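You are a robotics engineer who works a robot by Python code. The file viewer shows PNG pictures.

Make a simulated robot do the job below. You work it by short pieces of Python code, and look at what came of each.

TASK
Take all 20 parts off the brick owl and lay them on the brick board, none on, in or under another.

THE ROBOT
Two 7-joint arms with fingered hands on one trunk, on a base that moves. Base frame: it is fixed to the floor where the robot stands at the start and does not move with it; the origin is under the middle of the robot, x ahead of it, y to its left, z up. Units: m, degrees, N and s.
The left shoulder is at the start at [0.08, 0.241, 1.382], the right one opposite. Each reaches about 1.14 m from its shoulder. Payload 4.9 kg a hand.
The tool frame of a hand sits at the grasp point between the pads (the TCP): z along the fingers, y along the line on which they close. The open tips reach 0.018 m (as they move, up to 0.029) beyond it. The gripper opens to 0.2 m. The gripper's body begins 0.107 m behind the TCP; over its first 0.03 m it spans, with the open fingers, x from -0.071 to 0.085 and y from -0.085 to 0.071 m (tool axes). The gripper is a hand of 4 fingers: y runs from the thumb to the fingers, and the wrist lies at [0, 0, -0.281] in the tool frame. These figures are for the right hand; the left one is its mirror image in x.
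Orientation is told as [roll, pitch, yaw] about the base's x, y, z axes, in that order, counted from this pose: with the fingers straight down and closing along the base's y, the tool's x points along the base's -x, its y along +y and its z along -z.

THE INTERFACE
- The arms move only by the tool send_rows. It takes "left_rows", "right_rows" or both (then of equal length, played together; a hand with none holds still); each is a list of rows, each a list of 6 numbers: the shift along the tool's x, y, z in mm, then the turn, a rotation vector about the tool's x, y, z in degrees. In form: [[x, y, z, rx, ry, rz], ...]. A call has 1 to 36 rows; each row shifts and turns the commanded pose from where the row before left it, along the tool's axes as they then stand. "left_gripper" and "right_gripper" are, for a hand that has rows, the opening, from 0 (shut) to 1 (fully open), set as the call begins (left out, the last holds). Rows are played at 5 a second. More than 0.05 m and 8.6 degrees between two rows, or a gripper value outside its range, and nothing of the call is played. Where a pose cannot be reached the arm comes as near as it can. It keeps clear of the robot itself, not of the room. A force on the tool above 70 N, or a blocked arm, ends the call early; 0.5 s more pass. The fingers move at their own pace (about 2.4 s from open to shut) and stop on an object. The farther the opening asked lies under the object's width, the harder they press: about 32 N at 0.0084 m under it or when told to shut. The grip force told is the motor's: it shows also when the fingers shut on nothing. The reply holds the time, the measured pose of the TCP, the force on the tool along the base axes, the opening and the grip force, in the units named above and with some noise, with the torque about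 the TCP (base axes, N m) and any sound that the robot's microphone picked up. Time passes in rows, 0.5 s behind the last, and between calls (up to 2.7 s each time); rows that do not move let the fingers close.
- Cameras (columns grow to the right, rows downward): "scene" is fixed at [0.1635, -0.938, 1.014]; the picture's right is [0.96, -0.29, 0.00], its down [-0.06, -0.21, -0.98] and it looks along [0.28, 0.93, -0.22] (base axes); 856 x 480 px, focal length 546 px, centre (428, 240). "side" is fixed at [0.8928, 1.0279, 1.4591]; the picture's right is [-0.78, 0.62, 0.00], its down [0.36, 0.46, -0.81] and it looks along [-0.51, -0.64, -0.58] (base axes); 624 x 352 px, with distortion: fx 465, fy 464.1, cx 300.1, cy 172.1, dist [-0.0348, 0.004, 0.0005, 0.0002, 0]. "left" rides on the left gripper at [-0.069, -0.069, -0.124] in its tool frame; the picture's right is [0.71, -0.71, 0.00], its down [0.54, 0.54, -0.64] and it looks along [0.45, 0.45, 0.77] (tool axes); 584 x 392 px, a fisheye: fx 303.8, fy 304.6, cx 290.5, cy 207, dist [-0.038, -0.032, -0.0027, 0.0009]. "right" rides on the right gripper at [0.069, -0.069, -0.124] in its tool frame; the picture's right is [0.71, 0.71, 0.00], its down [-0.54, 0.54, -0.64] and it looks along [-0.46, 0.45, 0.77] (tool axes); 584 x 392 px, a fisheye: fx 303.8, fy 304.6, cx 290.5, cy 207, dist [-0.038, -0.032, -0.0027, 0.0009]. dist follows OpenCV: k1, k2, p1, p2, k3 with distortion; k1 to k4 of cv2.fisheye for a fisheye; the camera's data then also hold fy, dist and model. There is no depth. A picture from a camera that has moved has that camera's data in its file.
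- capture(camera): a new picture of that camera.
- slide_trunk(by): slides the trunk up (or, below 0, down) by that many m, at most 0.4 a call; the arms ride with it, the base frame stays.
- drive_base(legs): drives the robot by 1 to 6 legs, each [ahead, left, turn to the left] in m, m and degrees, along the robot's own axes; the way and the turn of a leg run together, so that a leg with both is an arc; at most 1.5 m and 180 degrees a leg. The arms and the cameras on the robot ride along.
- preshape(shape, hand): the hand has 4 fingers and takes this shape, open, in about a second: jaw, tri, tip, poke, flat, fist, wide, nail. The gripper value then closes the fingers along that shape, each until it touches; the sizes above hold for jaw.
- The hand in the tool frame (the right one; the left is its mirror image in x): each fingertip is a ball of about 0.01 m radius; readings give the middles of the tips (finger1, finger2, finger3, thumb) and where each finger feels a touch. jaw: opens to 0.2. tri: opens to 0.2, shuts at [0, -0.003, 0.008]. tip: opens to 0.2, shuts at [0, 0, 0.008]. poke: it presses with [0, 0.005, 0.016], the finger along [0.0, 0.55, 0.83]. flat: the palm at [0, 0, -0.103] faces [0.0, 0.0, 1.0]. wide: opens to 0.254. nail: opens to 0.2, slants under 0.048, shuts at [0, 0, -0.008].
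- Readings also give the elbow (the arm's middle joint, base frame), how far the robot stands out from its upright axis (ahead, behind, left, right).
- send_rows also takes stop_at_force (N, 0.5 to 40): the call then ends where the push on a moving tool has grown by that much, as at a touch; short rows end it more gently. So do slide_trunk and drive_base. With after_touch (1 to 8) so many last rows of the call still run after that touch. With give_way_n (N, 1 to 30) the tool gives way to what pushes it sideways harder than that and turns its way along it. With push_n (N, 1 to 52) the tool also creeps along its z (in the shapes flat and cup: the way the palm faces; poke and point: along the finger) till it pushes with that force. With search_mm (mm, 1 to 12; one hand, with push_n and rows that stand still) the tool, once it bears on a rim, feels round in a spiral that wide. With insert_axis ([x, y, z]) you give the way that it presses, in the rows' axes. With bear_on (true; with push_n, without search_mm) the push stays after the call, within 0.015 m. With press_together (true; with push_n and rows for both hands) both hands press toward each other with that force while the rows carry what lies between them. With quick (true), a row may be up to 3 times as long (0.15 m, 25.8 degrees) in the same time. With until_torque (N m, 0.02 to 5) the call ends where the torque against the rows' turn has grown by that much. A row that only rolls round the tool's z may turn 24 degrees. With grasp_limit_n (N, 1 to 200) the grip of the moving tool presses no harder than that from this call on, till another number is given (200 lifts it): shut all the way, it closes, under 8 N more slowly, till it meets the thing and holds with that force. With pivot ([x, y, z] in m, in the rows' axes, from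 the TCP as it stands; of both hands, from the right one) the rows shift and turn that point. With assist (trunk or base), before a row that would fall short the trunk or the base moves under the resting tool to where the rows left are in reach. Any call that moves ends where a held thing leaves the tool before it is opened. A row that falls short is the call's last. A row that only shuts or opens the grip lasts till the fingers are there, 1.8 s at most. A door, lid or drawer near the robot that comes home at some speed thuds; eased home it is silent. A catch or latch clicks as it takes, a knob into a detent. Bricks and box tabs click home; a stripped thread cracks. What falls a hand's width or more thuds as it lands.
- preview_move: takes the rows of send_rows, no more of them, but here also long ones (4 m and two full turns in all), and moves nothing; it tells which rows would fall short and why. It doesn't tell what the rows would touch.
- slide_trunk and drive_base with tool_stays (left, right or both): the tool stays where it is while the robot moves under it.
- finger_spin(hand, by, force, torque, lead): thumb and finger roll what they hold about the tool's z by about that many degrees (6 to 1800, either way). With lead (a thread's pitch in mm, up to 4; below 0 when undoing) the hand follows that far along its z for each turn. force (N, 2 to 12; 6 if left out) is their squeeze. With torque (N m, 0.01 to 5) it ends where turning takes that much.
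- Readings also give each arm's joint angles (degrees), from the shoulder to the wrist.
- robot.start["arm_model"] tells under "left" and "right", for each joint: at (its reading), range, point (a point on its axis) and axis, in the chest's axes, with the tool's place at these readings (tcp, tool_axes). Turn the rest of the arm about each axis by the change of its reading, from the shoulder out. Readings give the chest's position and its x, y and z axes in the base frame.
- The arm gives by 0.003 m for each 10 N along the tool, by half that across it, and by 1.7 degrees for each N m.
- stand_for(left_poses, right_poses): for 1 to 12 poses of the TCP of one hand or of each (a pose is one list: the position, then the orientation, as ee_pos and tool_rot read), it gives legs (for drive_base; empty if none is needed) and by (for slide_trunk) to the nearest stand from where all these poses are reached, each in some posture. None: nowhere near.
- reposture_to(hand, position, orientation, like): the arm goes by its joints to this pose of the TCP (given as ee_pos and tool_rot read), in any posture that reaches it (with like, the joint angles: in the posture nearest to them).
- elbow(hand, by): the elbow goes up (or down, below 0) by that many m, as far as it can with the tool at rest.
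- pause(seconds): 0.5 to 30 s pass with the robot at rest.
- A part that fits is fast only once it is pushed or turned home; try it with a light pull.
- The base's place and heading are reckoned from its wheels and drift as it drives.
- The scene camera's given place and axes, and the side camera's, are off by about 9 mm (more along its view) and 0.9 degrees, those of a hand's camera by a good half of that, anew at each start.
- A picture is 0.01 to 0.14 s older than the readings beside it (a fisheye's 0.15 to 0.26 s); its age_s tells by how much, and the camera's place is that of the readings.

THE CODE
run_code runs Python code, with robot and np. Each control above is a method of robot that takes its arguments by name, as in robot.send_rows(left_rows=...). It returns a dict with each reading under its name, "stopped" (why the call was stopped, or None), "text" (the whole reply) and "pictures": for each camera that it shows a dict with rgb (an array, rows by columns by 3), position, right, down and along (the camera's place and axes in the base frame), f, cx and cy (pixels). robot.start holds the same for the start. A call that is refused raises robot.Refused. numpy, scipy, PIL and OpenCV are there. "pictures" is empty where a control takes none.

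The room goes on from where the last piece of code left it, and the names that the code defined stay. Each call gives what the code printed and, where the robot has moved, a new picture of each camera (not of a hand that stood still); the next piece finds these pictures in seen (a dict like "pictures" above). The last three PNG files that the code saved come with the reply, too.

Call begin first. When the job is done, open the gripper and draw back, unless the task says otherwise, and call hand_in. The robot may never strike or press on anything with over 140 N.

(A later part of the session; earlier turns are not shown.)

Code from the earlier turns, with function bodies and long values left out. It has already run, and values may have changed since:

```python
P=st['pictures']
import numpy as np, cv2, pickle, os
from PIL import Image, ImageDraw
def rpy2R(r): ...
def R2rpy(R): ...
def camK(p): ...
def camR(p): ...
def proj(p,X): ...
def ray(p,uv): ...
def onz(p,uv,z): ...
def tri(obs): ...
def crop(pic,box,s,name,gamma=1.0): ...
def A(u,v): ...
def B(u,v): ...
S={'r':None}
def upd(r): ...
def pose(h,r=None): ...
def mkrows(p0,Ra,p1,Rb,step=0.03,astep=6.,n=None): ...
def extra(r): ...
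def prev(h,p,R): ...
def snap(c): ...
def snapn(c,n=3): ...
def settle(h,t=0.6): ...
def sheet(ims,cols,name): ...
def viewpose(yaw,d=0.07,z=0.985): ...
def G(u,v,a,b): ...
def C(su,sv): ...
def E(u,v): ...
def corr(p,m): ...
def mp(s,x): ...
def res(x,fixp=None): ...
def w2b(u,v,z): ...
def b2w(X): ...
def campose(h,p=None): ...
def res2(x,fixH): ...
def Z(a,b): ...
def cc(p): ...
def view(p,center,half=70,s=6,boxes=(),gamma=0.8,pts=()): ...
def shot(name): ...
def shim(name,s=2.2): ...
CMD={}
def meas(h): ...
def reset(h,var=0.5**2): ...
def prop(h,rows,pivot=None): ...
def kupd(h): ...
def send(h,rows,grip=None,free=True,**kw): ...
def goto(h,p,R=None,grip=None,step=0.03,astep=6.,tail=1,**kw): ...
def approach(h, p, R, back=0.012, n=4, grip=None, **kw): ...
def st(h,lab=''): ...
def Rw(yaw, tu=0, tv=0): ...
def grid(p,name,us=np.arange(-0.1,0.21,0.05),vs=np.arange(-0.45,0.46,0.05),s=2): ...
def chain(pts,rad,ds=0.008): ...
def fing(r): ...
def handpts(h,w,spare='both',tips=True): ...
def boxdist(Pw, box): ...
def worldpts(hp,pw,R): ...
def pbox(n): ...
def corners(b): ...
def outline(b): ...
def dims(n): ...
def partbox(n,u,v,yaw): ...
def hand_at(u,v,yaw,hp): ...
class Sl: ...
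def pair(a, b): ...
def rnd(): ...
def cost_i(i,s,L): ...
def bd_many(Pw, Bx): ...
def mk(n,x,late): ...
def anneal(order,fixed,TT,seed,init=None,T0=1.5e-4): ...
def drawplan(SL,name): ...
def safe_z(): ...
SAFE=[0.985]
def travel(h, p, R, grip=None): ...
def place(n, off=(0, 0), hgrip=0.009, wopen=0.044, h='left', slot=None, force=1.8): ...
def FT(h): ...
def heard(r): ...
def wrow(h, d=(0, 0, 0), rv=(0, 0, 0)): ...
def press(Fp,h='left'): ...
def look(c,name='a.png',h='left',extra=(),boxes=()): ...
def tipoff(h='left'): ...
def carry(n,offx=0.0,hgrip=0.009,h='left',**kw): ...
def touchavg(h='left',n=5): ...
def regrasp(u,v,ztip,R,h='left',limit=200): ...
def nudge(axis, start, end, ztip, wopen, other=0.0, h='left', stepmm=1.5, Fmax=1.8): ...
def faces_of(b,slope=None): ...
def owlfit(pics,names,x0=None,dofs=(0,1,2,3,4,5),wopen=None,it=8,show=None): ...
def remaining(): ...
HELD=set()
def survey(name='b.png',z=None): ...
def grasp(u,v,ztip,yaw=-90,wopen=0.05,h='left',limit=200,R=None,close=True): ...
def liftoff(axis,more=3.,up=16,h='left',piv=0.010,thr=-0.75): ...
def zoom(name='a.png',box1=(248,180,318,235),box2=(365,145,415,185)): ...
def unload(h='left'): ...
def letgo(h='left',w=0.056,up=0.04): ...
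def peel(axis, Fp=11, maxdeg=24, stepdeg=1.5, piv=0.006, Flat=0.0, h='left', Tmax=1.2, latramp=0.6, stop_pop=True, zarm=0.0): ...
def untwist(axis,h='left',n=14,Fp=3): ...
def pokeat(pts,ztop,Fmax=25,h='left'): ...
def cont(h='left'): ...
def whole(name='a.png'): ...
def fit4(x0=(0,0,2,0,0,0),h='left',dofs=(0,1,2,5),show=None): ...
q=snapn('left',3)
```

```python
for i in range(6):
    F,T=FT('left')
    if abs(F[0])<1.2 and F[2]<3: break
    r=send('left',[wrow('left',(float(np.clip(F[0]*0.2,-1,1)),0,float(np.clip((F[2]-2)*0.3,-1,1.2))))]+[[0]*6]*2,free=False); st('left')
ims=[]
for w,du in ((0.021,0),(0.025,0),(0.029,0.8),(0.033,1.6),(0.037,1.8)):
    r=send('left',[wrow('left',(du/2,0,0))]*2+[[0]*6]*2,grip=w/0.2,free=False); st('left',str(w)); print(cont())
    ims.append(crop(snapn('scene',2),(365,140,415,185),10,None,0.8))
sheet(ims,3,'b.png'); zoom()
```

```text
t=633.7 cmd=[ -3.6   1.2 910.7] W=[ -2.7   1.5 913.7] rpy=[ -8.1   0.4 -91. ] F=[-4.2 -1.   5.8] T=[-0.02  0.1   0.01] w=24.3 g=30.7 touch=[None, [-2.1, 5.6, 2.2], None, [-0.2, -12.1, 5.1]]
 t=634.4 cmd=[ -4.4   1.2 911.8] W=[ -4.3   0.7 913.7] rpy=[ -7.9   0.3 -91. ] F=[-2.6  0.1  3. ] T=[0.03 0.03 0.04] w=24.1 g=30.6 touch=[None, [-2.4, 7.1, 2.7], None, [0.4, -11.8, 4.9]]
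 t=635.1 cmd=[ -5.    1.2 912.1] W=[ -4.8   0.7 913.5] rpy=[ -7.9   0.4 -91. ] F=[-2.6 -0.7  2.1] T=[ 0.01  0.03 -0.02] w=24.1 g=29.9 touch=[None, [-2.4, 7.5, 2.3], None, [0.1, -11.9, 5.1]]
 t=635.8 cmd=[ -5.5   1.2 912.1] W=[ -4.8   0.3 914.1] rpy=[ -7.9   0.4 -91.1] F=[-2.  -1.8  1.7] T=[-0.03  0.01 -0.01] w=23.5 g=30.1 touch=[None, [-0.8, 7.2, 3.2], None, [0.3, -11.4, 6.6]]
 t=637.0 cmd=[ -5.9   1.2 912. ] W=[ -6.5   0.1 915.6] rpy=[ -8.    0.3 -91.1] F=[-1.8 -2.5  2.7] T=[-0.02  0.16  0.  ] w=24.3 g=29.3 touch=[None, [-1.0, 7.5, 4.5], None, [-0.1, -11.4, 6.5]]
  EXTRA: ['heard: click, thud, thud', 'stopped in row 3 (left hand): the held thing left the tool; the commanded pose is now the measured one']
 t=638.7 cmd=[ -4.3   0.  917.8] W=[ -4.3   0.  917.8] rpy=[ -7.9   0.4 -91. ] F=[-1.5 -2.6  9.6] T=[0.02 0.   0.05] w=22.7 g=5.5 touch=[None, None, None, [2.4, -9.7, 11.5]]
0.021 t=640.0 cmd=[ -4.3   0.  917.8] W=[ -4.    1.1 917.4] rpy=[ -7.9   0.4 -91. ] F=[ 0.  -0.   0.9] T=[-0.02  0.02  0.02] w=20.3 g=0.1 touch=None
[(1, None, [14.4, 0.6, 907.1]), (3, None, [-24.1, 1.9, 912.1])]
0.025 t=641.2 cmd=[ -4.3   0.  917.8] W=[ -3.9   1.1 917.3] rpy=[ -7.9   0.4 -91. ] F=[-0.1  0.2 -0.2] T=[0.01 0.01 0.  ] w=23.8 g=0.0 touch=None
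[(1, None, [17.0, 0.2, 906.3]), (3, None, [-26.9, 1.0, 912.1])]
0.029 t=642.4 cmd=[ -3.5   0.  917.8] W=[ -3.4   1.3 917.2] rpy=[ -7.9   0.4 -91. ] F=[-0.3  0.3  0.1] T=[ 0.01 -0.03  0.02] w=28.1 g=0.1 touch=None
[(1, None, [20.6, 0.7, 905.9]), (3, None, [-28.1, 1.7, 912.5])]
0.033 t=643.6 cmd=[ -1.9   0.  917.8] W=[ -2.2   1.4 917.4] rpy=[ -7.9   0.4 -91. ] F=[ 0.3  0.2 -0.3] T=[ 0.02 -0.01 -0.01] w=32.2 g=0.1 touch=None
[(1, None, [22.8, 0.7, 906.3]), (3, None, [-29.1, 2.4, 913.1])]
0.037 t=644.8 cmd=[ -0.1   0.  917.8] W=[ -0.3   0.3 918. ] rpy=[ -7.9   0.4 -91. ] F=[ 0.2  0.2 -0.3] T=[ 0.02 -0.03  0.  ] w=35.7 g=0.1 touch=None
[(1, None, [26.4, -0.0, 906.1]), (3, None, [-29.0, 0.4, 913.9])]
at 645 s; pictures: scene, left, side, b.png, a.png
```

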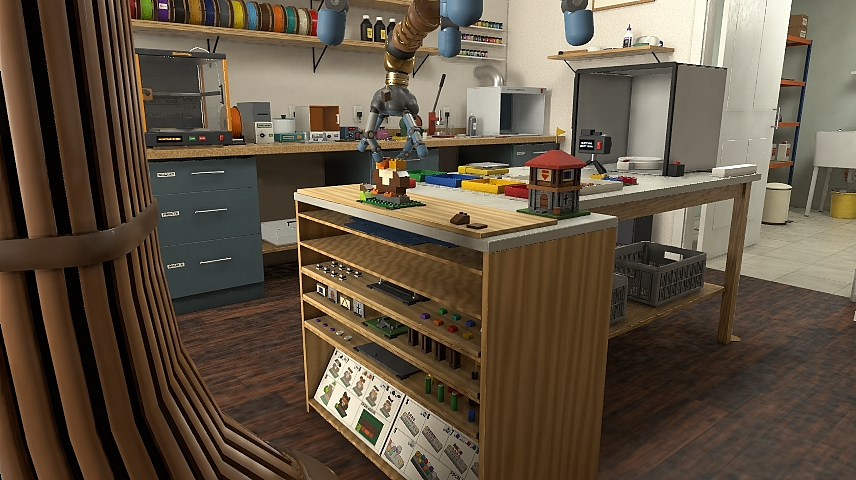

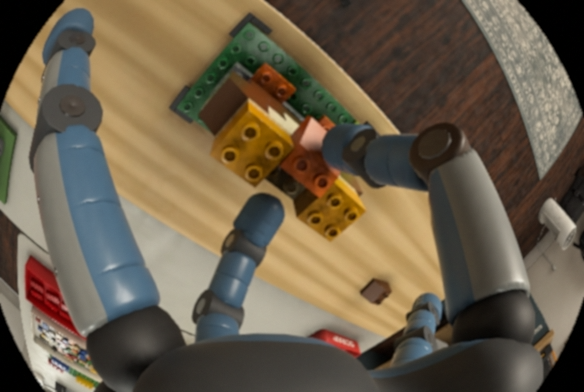

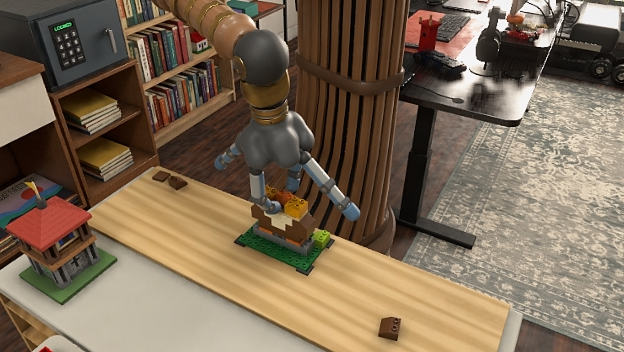

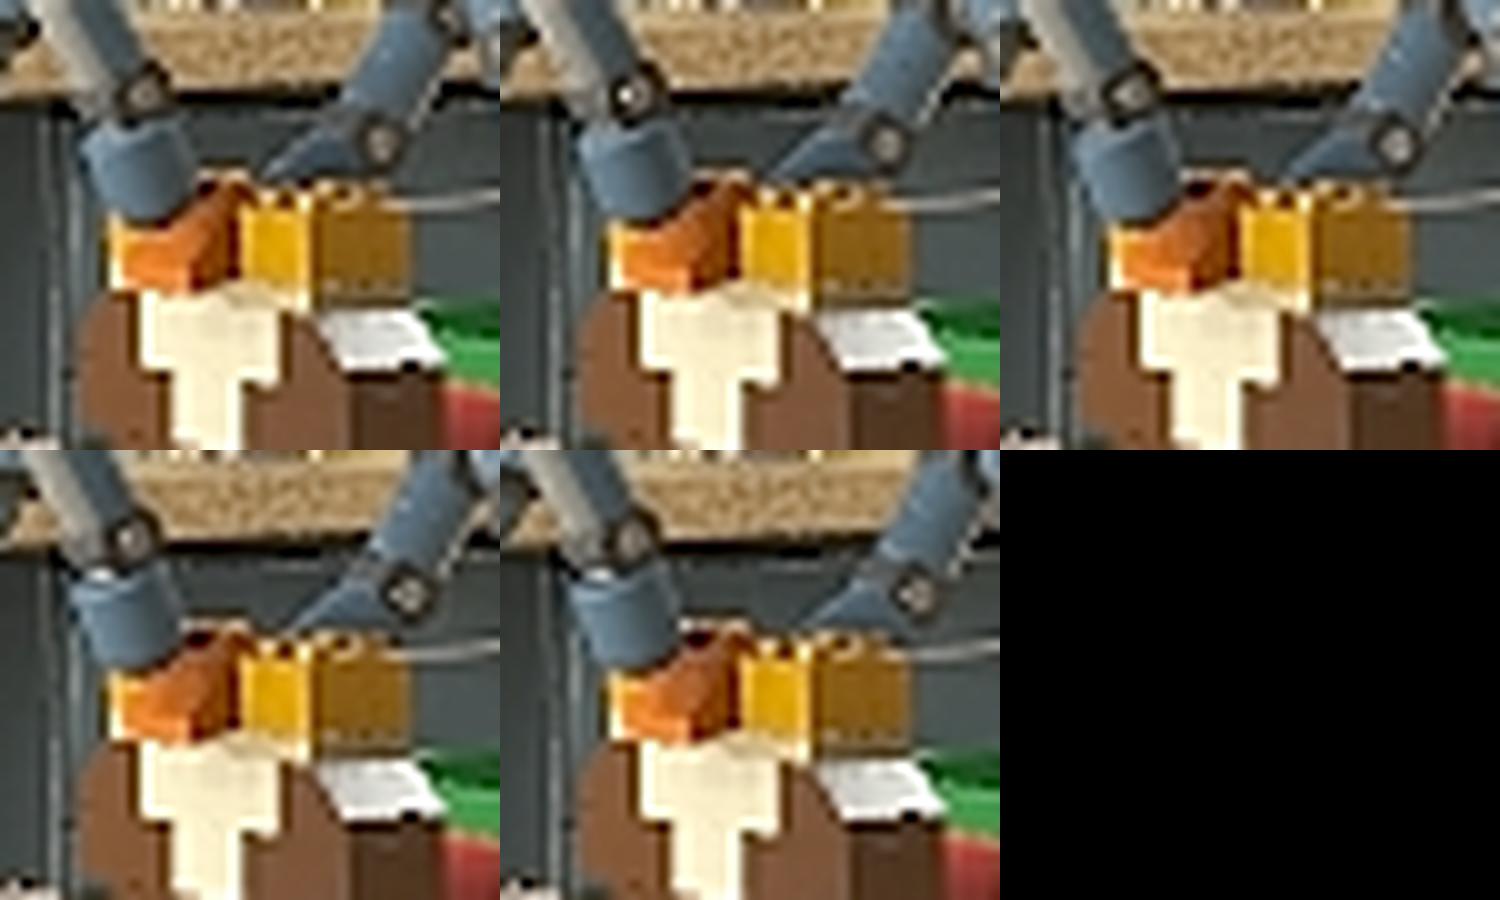

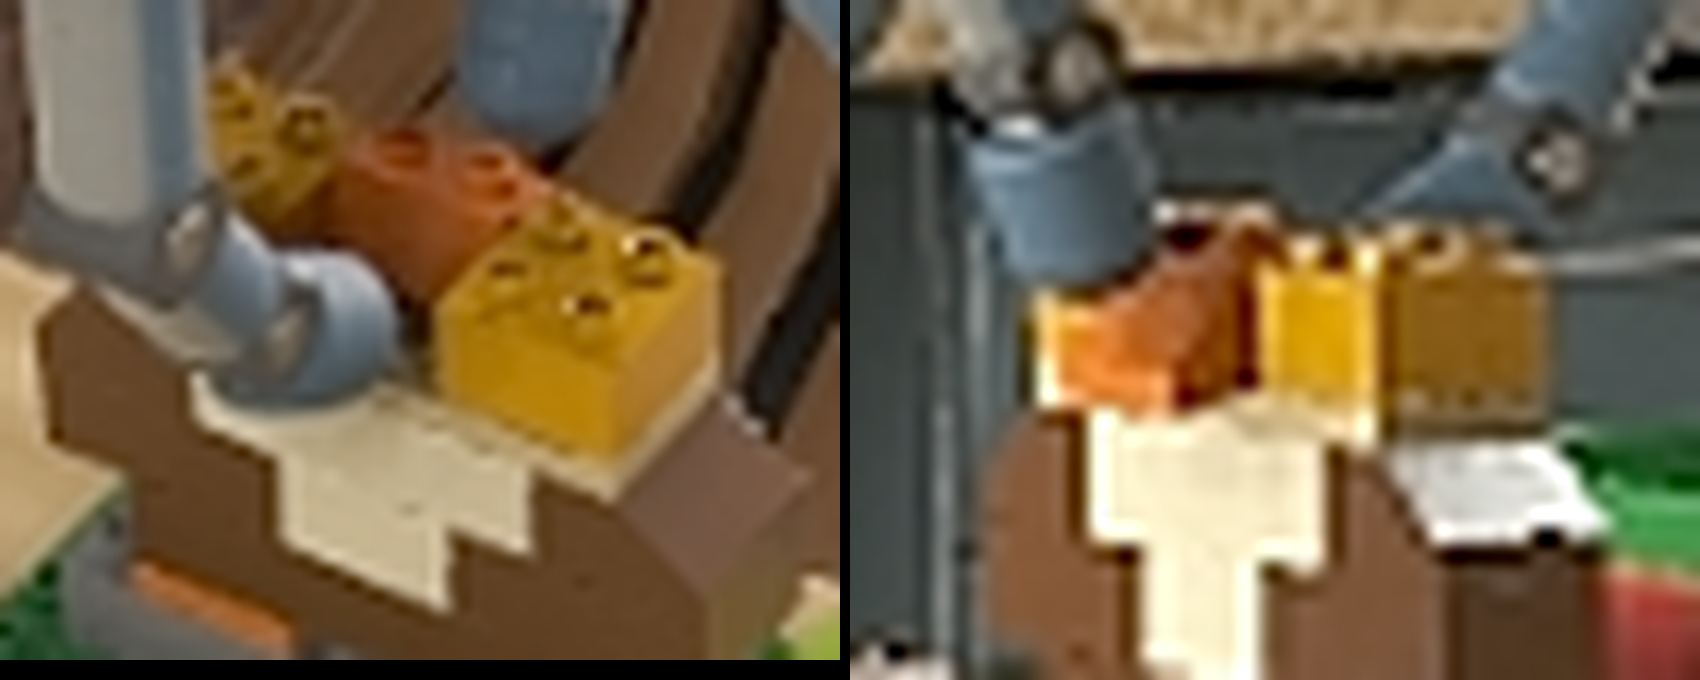

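```python
send('left',[[0]*6]*2,grip=0.3,free=False); reset('left'); goto('left',CMD['left']['p']+[0,0,0.06],step=0.01)
goto('left',w2b(0.0,0.0,1.08),Rw(-90),grip=1.0); settle('left')
s1=snapn('side',4); s2=snapn('scene',4)
def diff(a,b):
    a=cv2.GaussianBlur(a['rgb'].astype(np.float32),(0,0),1); b=cv2.GaussianBlur(b['rgb'].astype(np.float32),(0,0),1); b*=np.median(a)/np.median(b)
    return Image.fromarray(np.clip(np.abs(a-b)*5,0,255).astype(np.uint8))
sheet([diff(s2,P['scene']),diff(s1,P['side'])],2,'a.png'); crop(s2,(0,0,856,480),2,'b.png',0.7); crop(snapn('left',3),(0,0,584,392),2.5,'c.png',0.65)
```

```text
at 650 s; pictures: scene, left, side, a.png, b.png, c.png
```

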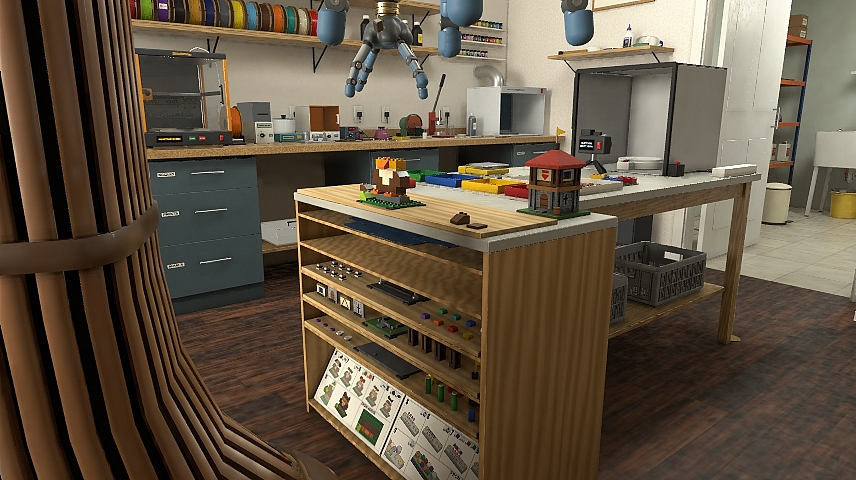

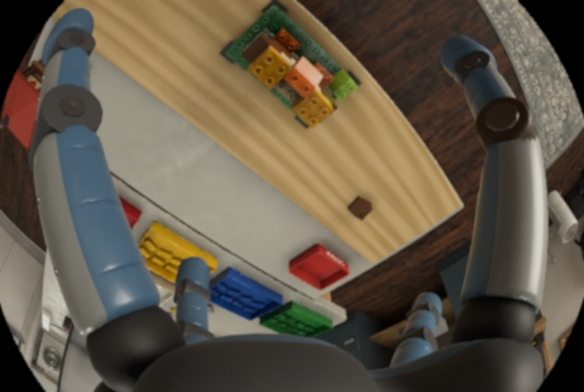

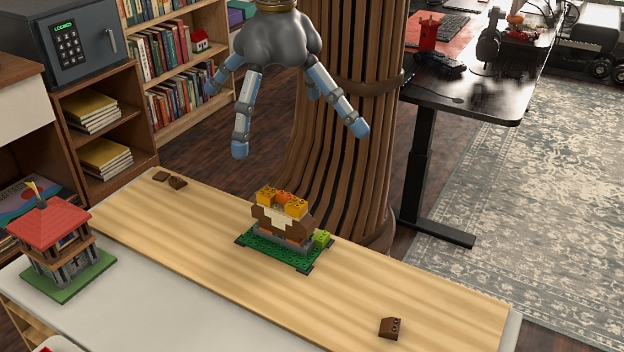

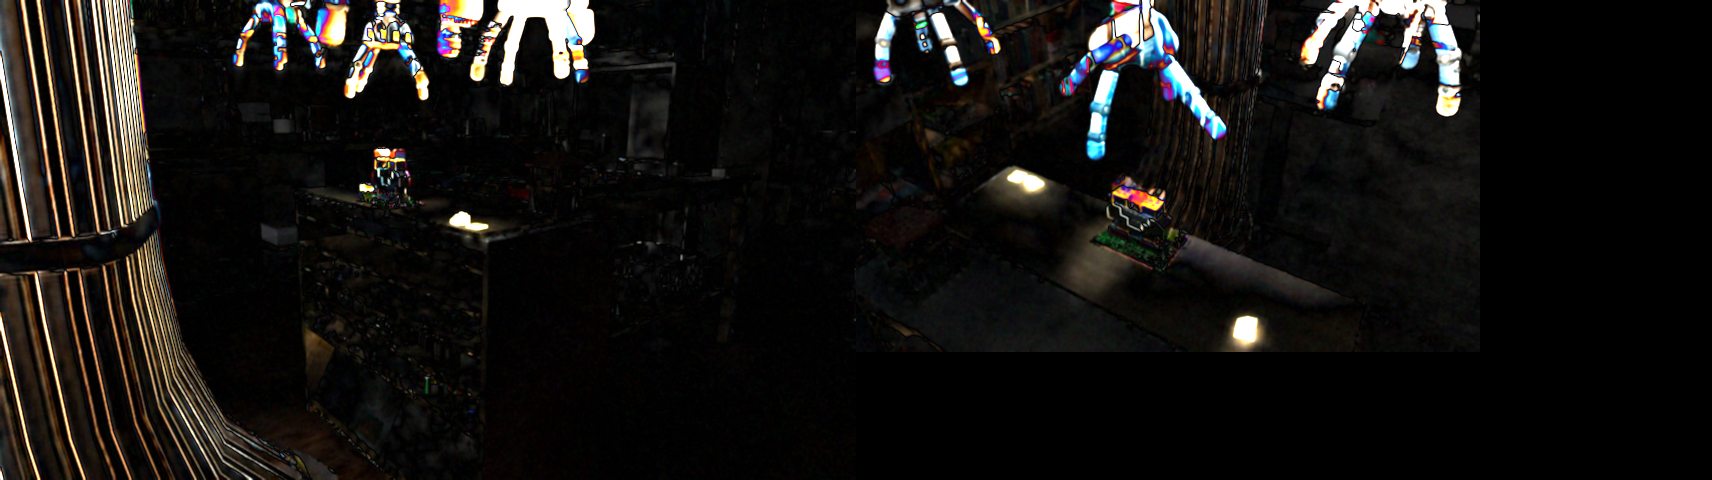

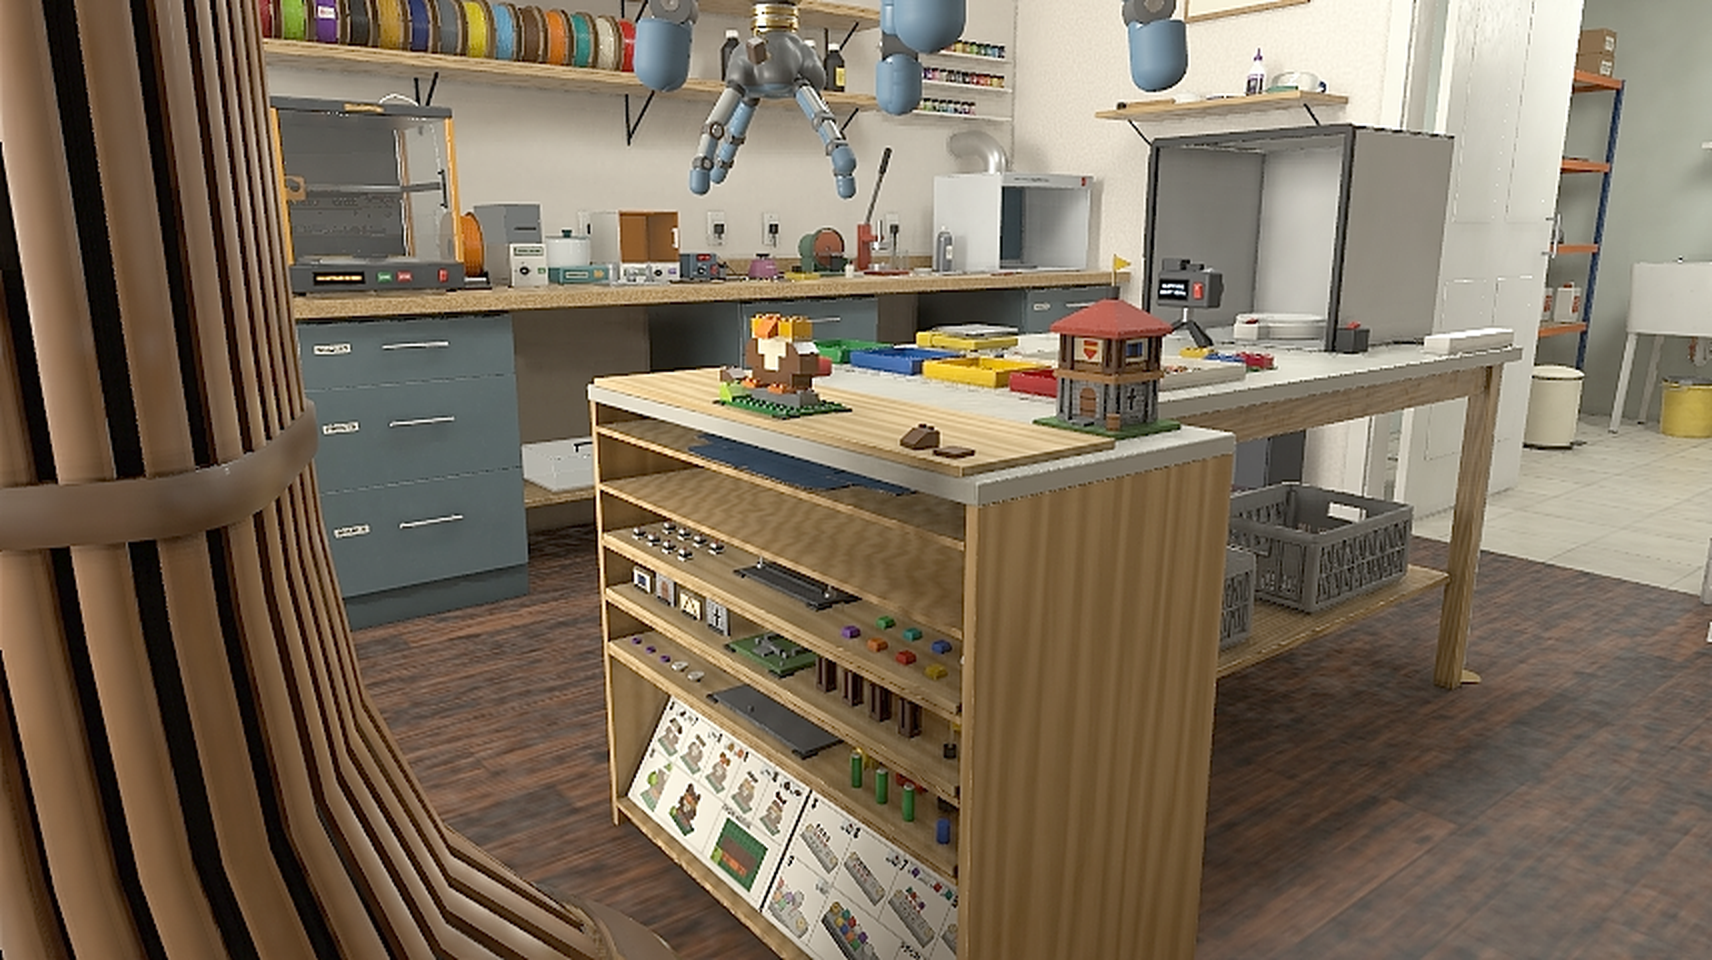

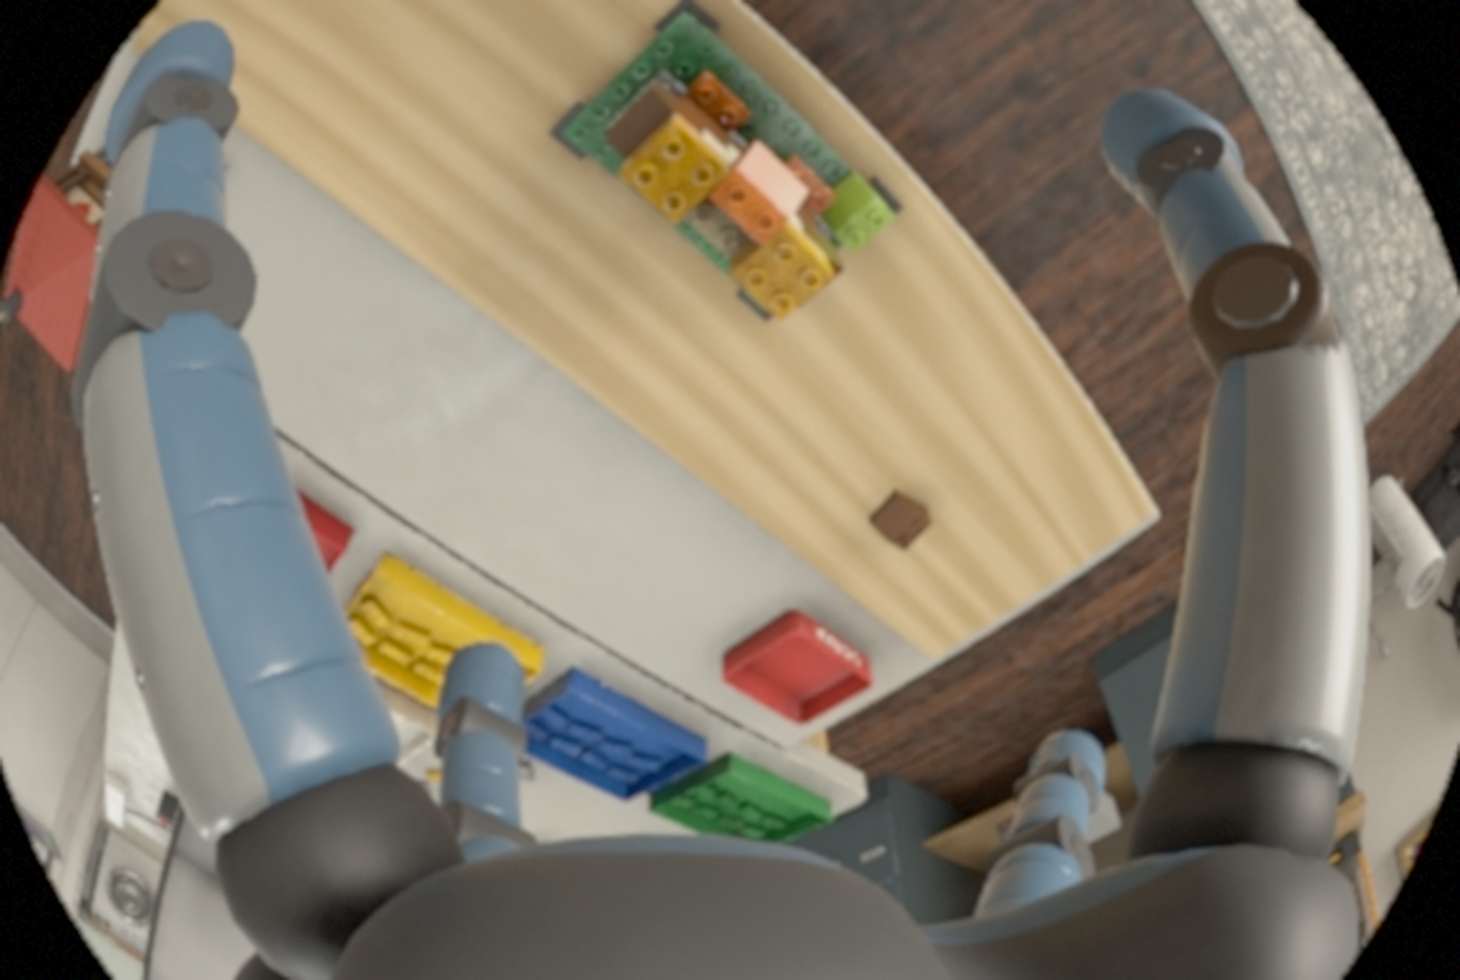

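```python
VW=[]
for p,R in ((w2b(-0.2,0.05,1.05),Rw(90)),):
    goto('left',w2b(-0.05,0.05,1.1),Rw(-20)); goto('left',w2b(-0.12,0.05,1.1),Rw(45))
    print(prev('left',w2b(-0.15,0.1,1.08),Rw(45)))
    goto('left',w2b(-0.15,0.1,1.08),Rw(45)); settle('left'); VW.append(snapn('left',4))
crop(VW[-1],(0,0,584,392),2.5,'a.png',0.6)
crop(snapn('right',4),(0,0,584,392),2.5,'b.png',0.6)
```

```text
every row is in reach
left fingertips at the last pose, as now bent (base frame): [[0.378, 0.642, 1.094], [0.217, 0.556, 1.073], [0.255, 0.377, 1.094], [0.416, 0.464, 1.073]]
at 657 s; pictures: scene, left, side, a.png, b.png
```

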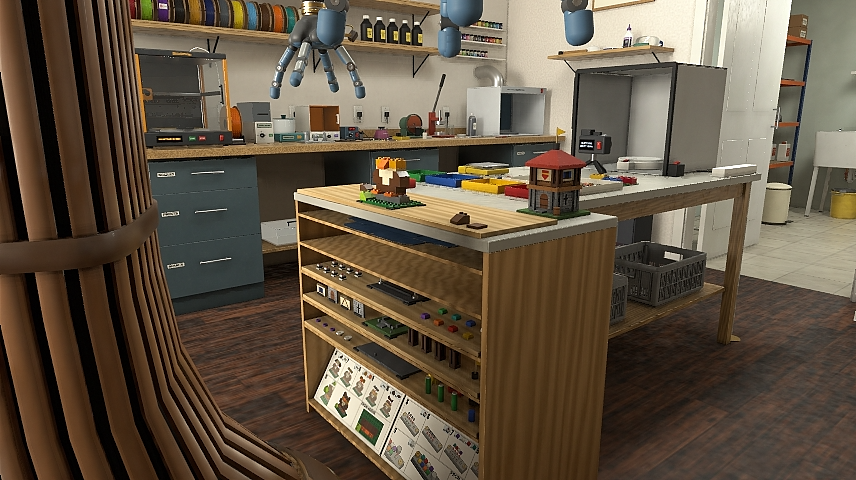

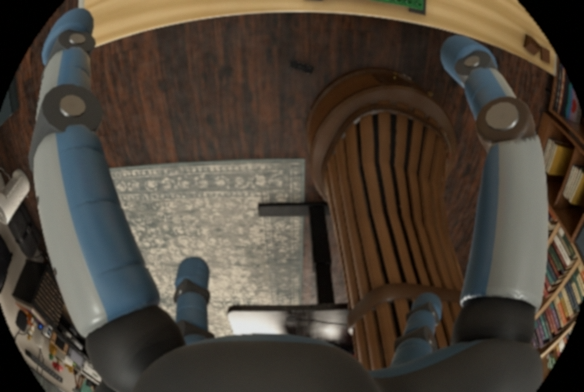

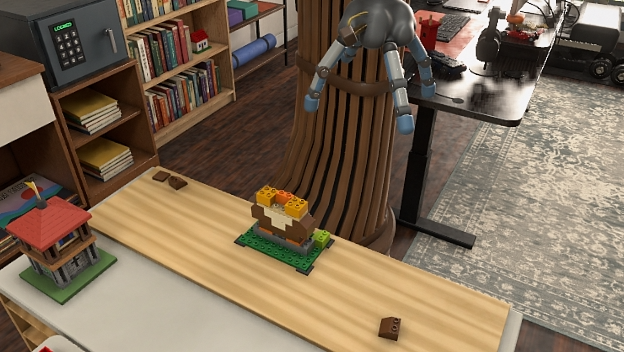

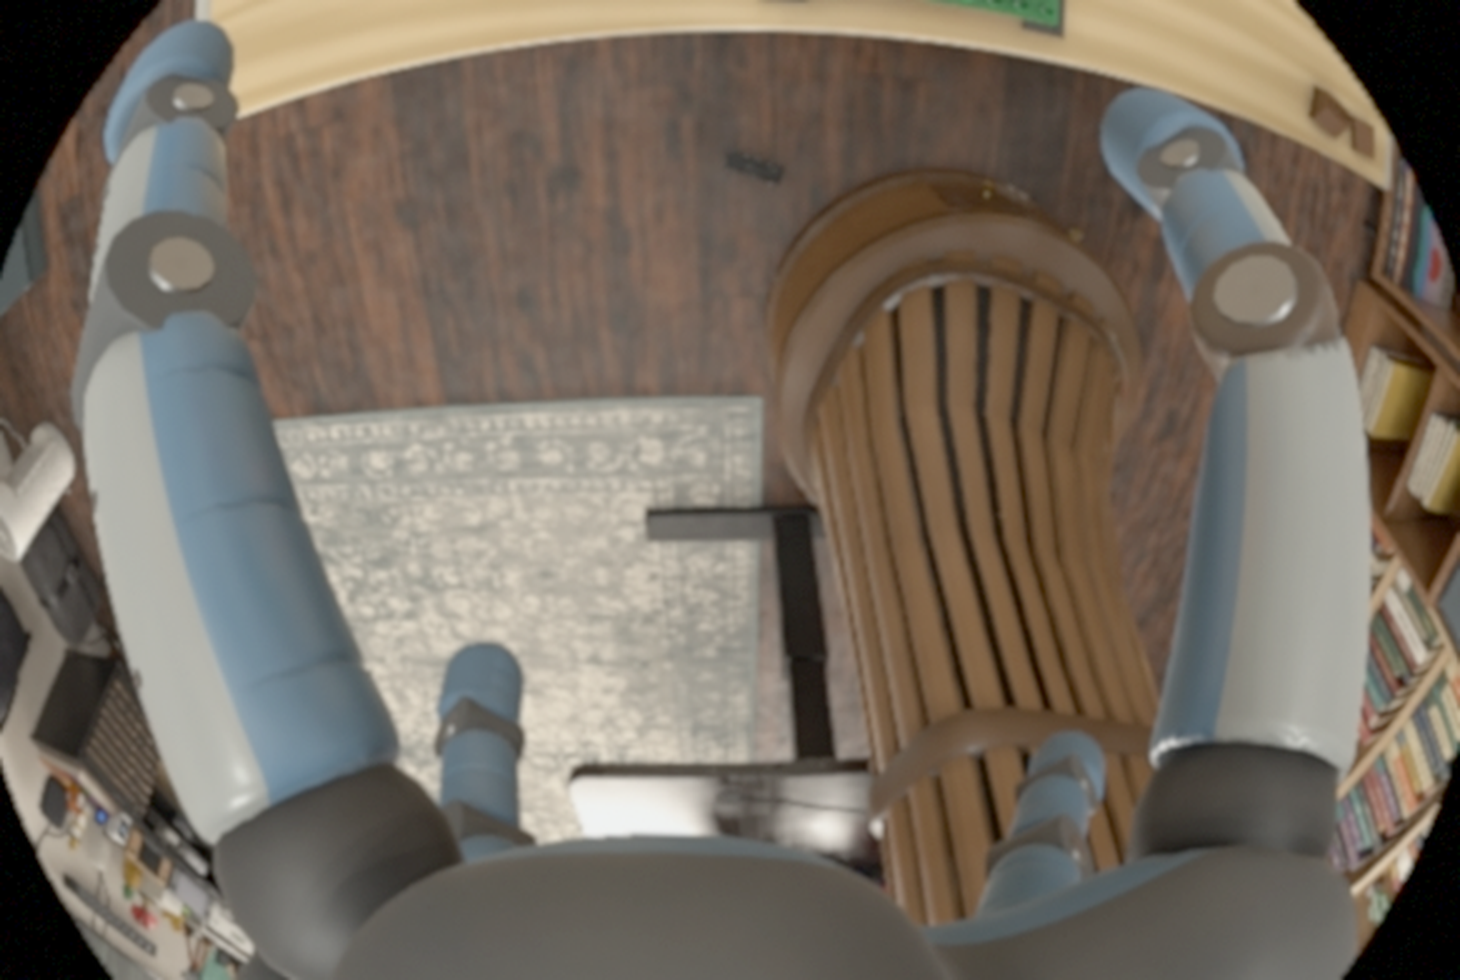

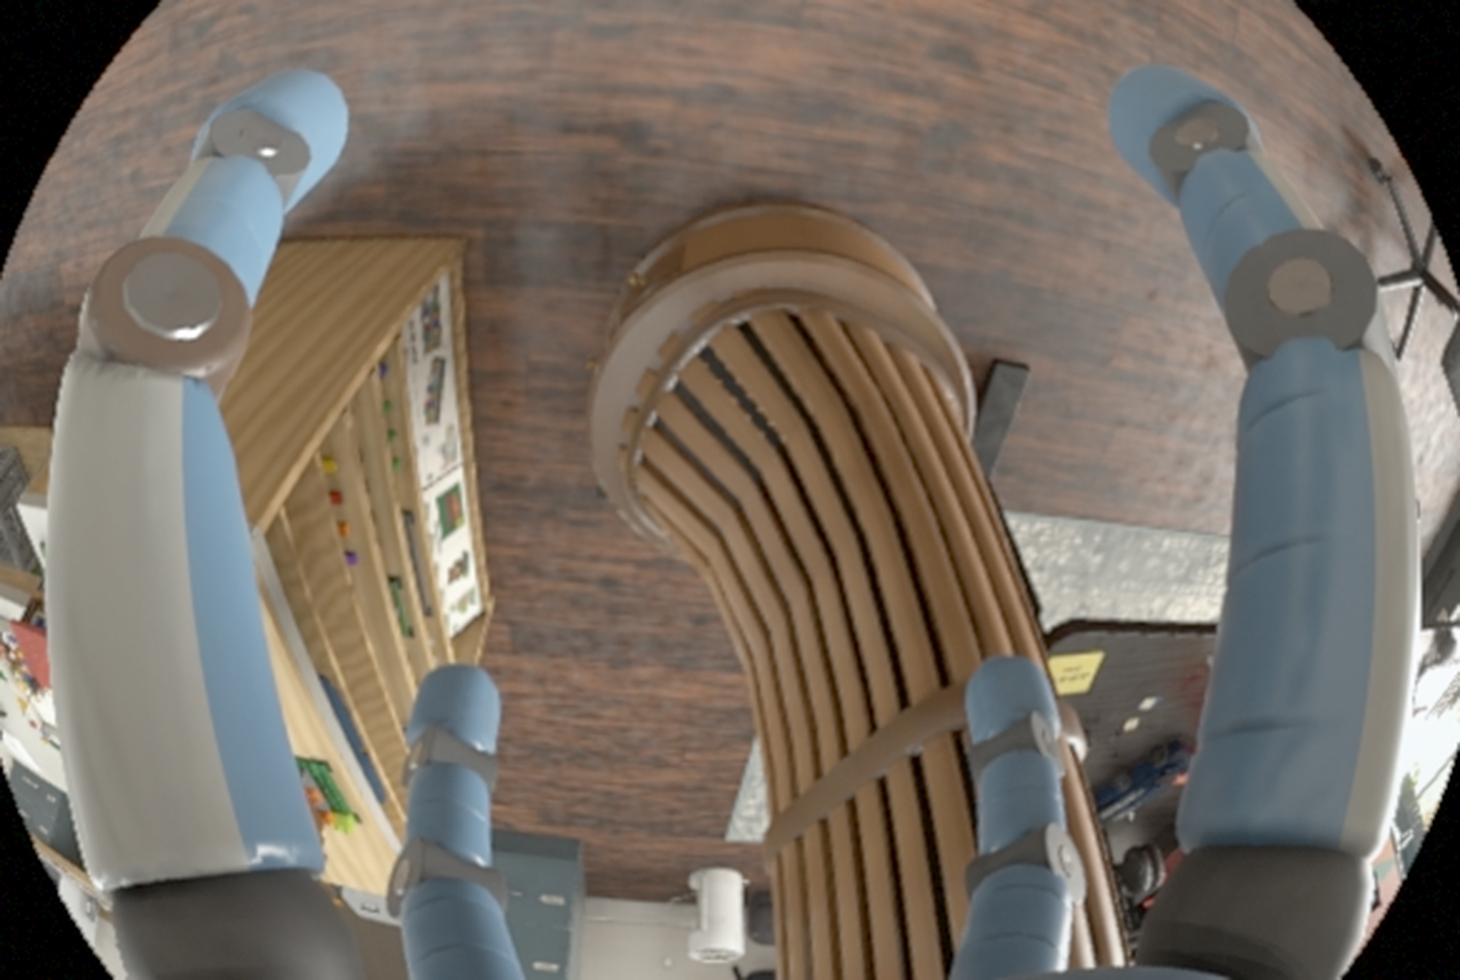

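```python
FP=onz(cc(VW[-1]),[(301.5,66.2),(290.5,63),(312.5,69.5)],0.005); print(FP,b2w(FP))
HELD.add('dark')
goto('left',w2b(-0.05,0.02,1.06),Rw(-20))
SAFE[0]=0.965
goto('left',w2b(0.0,-0.07,0.975),Rw(-45),grip=0.8); settle('left'); q1=snapn('left',3); q1['w']=0.16
goto('left',w2b(-0.04,0.0,0.975),Rw(-120)); settle('left'); q2=snapn('left',3); q2['w']=0.16
print(np.round(owlfit([q1,q2],remaining(),it=8),2))
sheet([view(q1,w2b(0,0,0.87),80,5),view(q2,w2b(0,0,0.87),80,5)],2,'b.png'); whole()
```

```text
[[0.1549 0.3958 0.005 ]
 [0.1527 0.4415 0.005 ]
 [0.1573 0.3496 0.005 ]] [[-0.3411  0.0494  0.005 ]
 [-0.3272  0.093   0.005 ]
 [-0.3549  0.0053  0.005 ]]
[ 0.93 -0.99 -0.5  -0.64  0.8  -0.3 ]
at 666 s; pictures: scene, left, side, b.png, a.png
```

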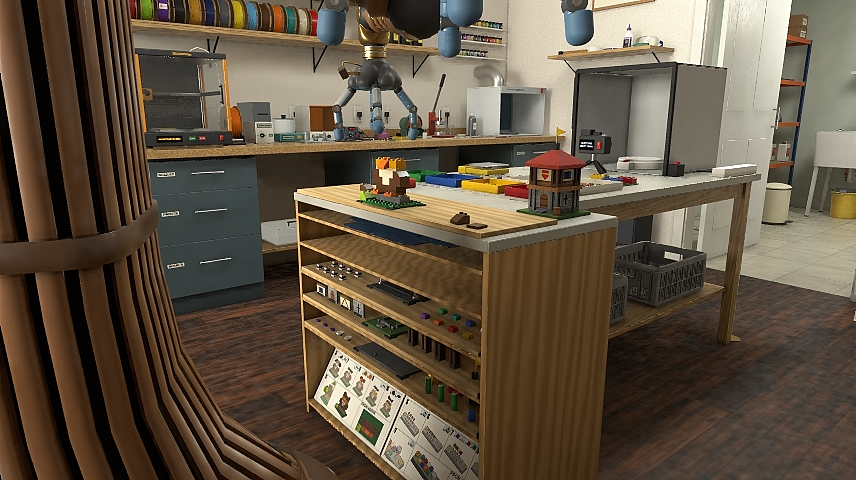

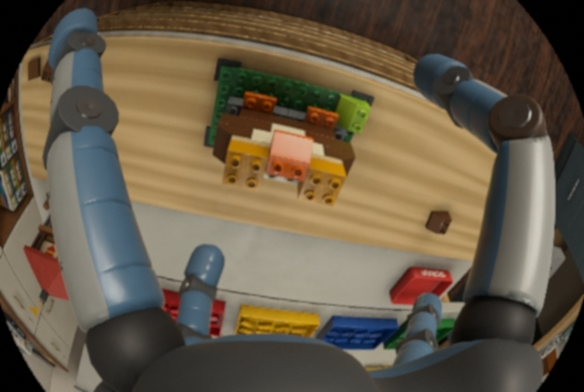

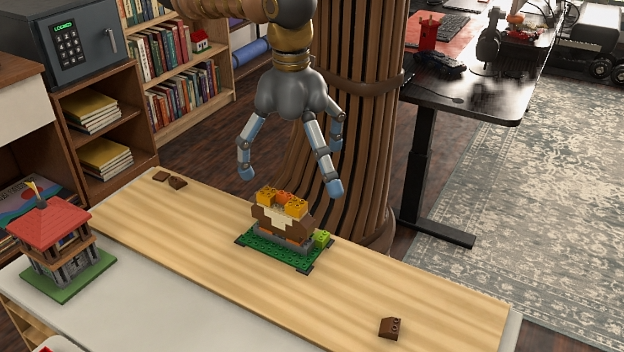

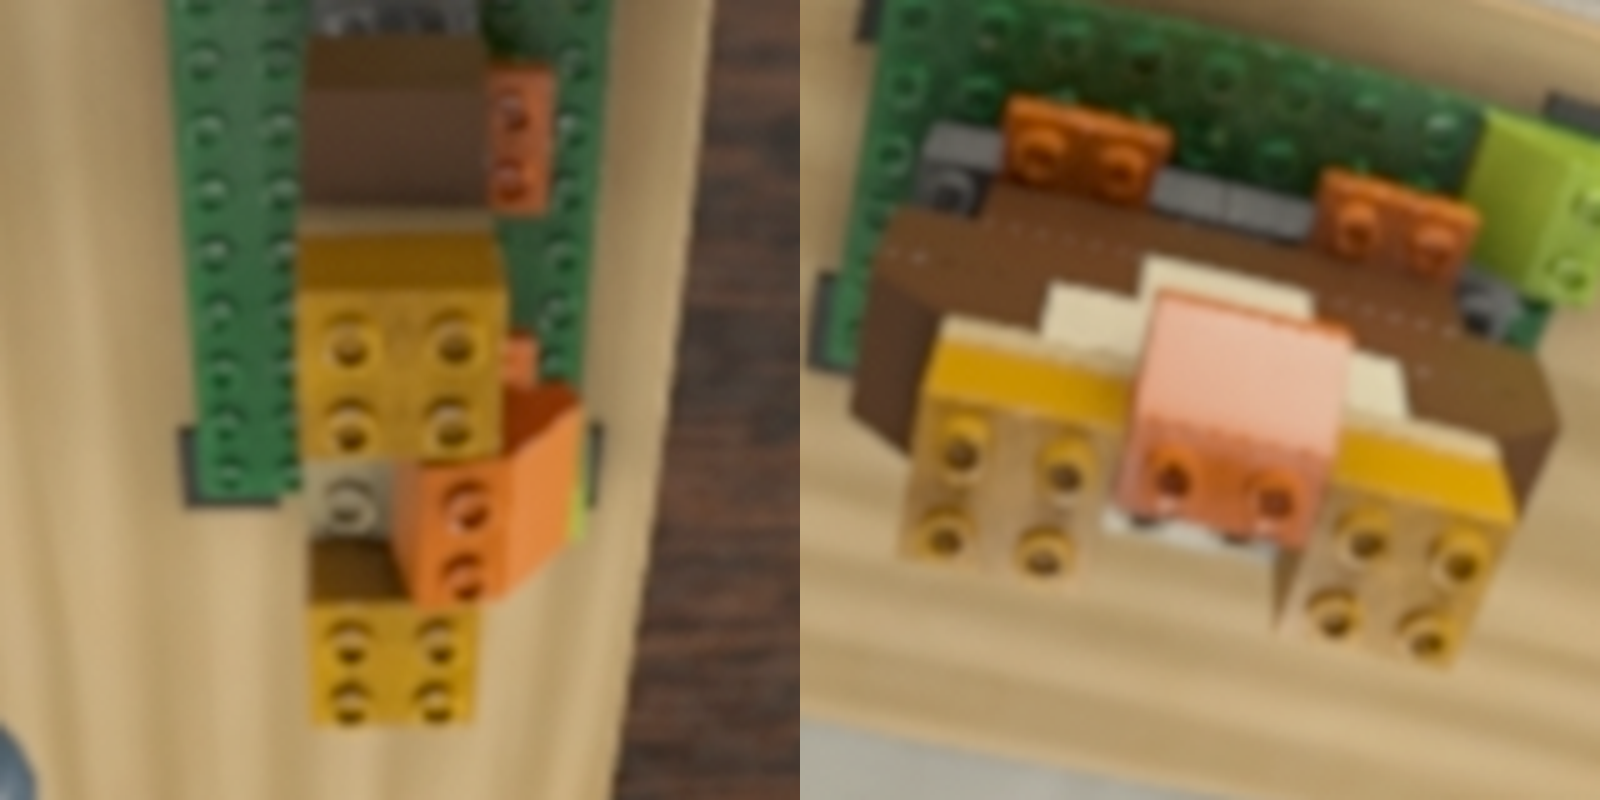

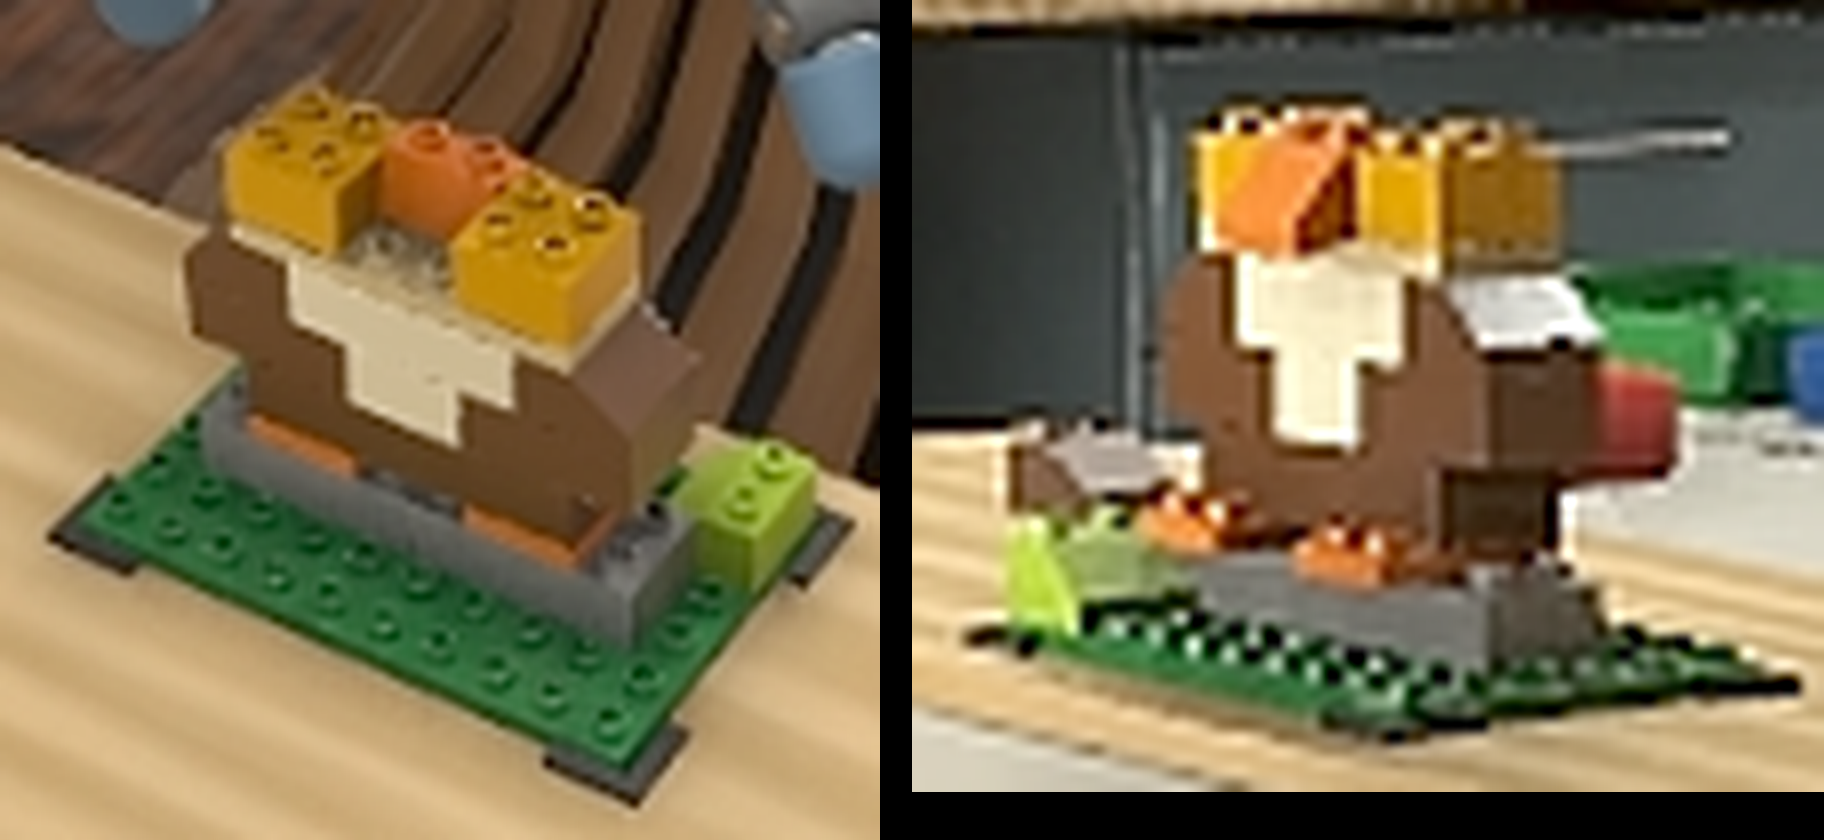

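```python
pokeat([(-0.0055,0.0)],Z(5,2)+0.003,Fmax=8)
goto('left',w2b(0.0,-0.07,0.975),Rw(-45),grip=0.8); settle('left'); q1=snapn('left',3); q1['w']=0.16
view(q1,w2b(0,0,0.87),80,5).save('b.png'); whole()
```

```text
[]
['heard: click, click'] t=677.4 cmd=[ -4.2  -0.8 925.9] W=[ -4.9  -0.7 930. ] rpy=[  0.3   0.2 -90.1] F=[0.9 1.7 9.5] T=[ 0.05 -0.02 -0.02] w=0.0 g=0.0 touch=[None, None, None, [-1.5, 0.3, 18.0]]
at 689 s; pictures: scene, left, side, b.png, a.png
```

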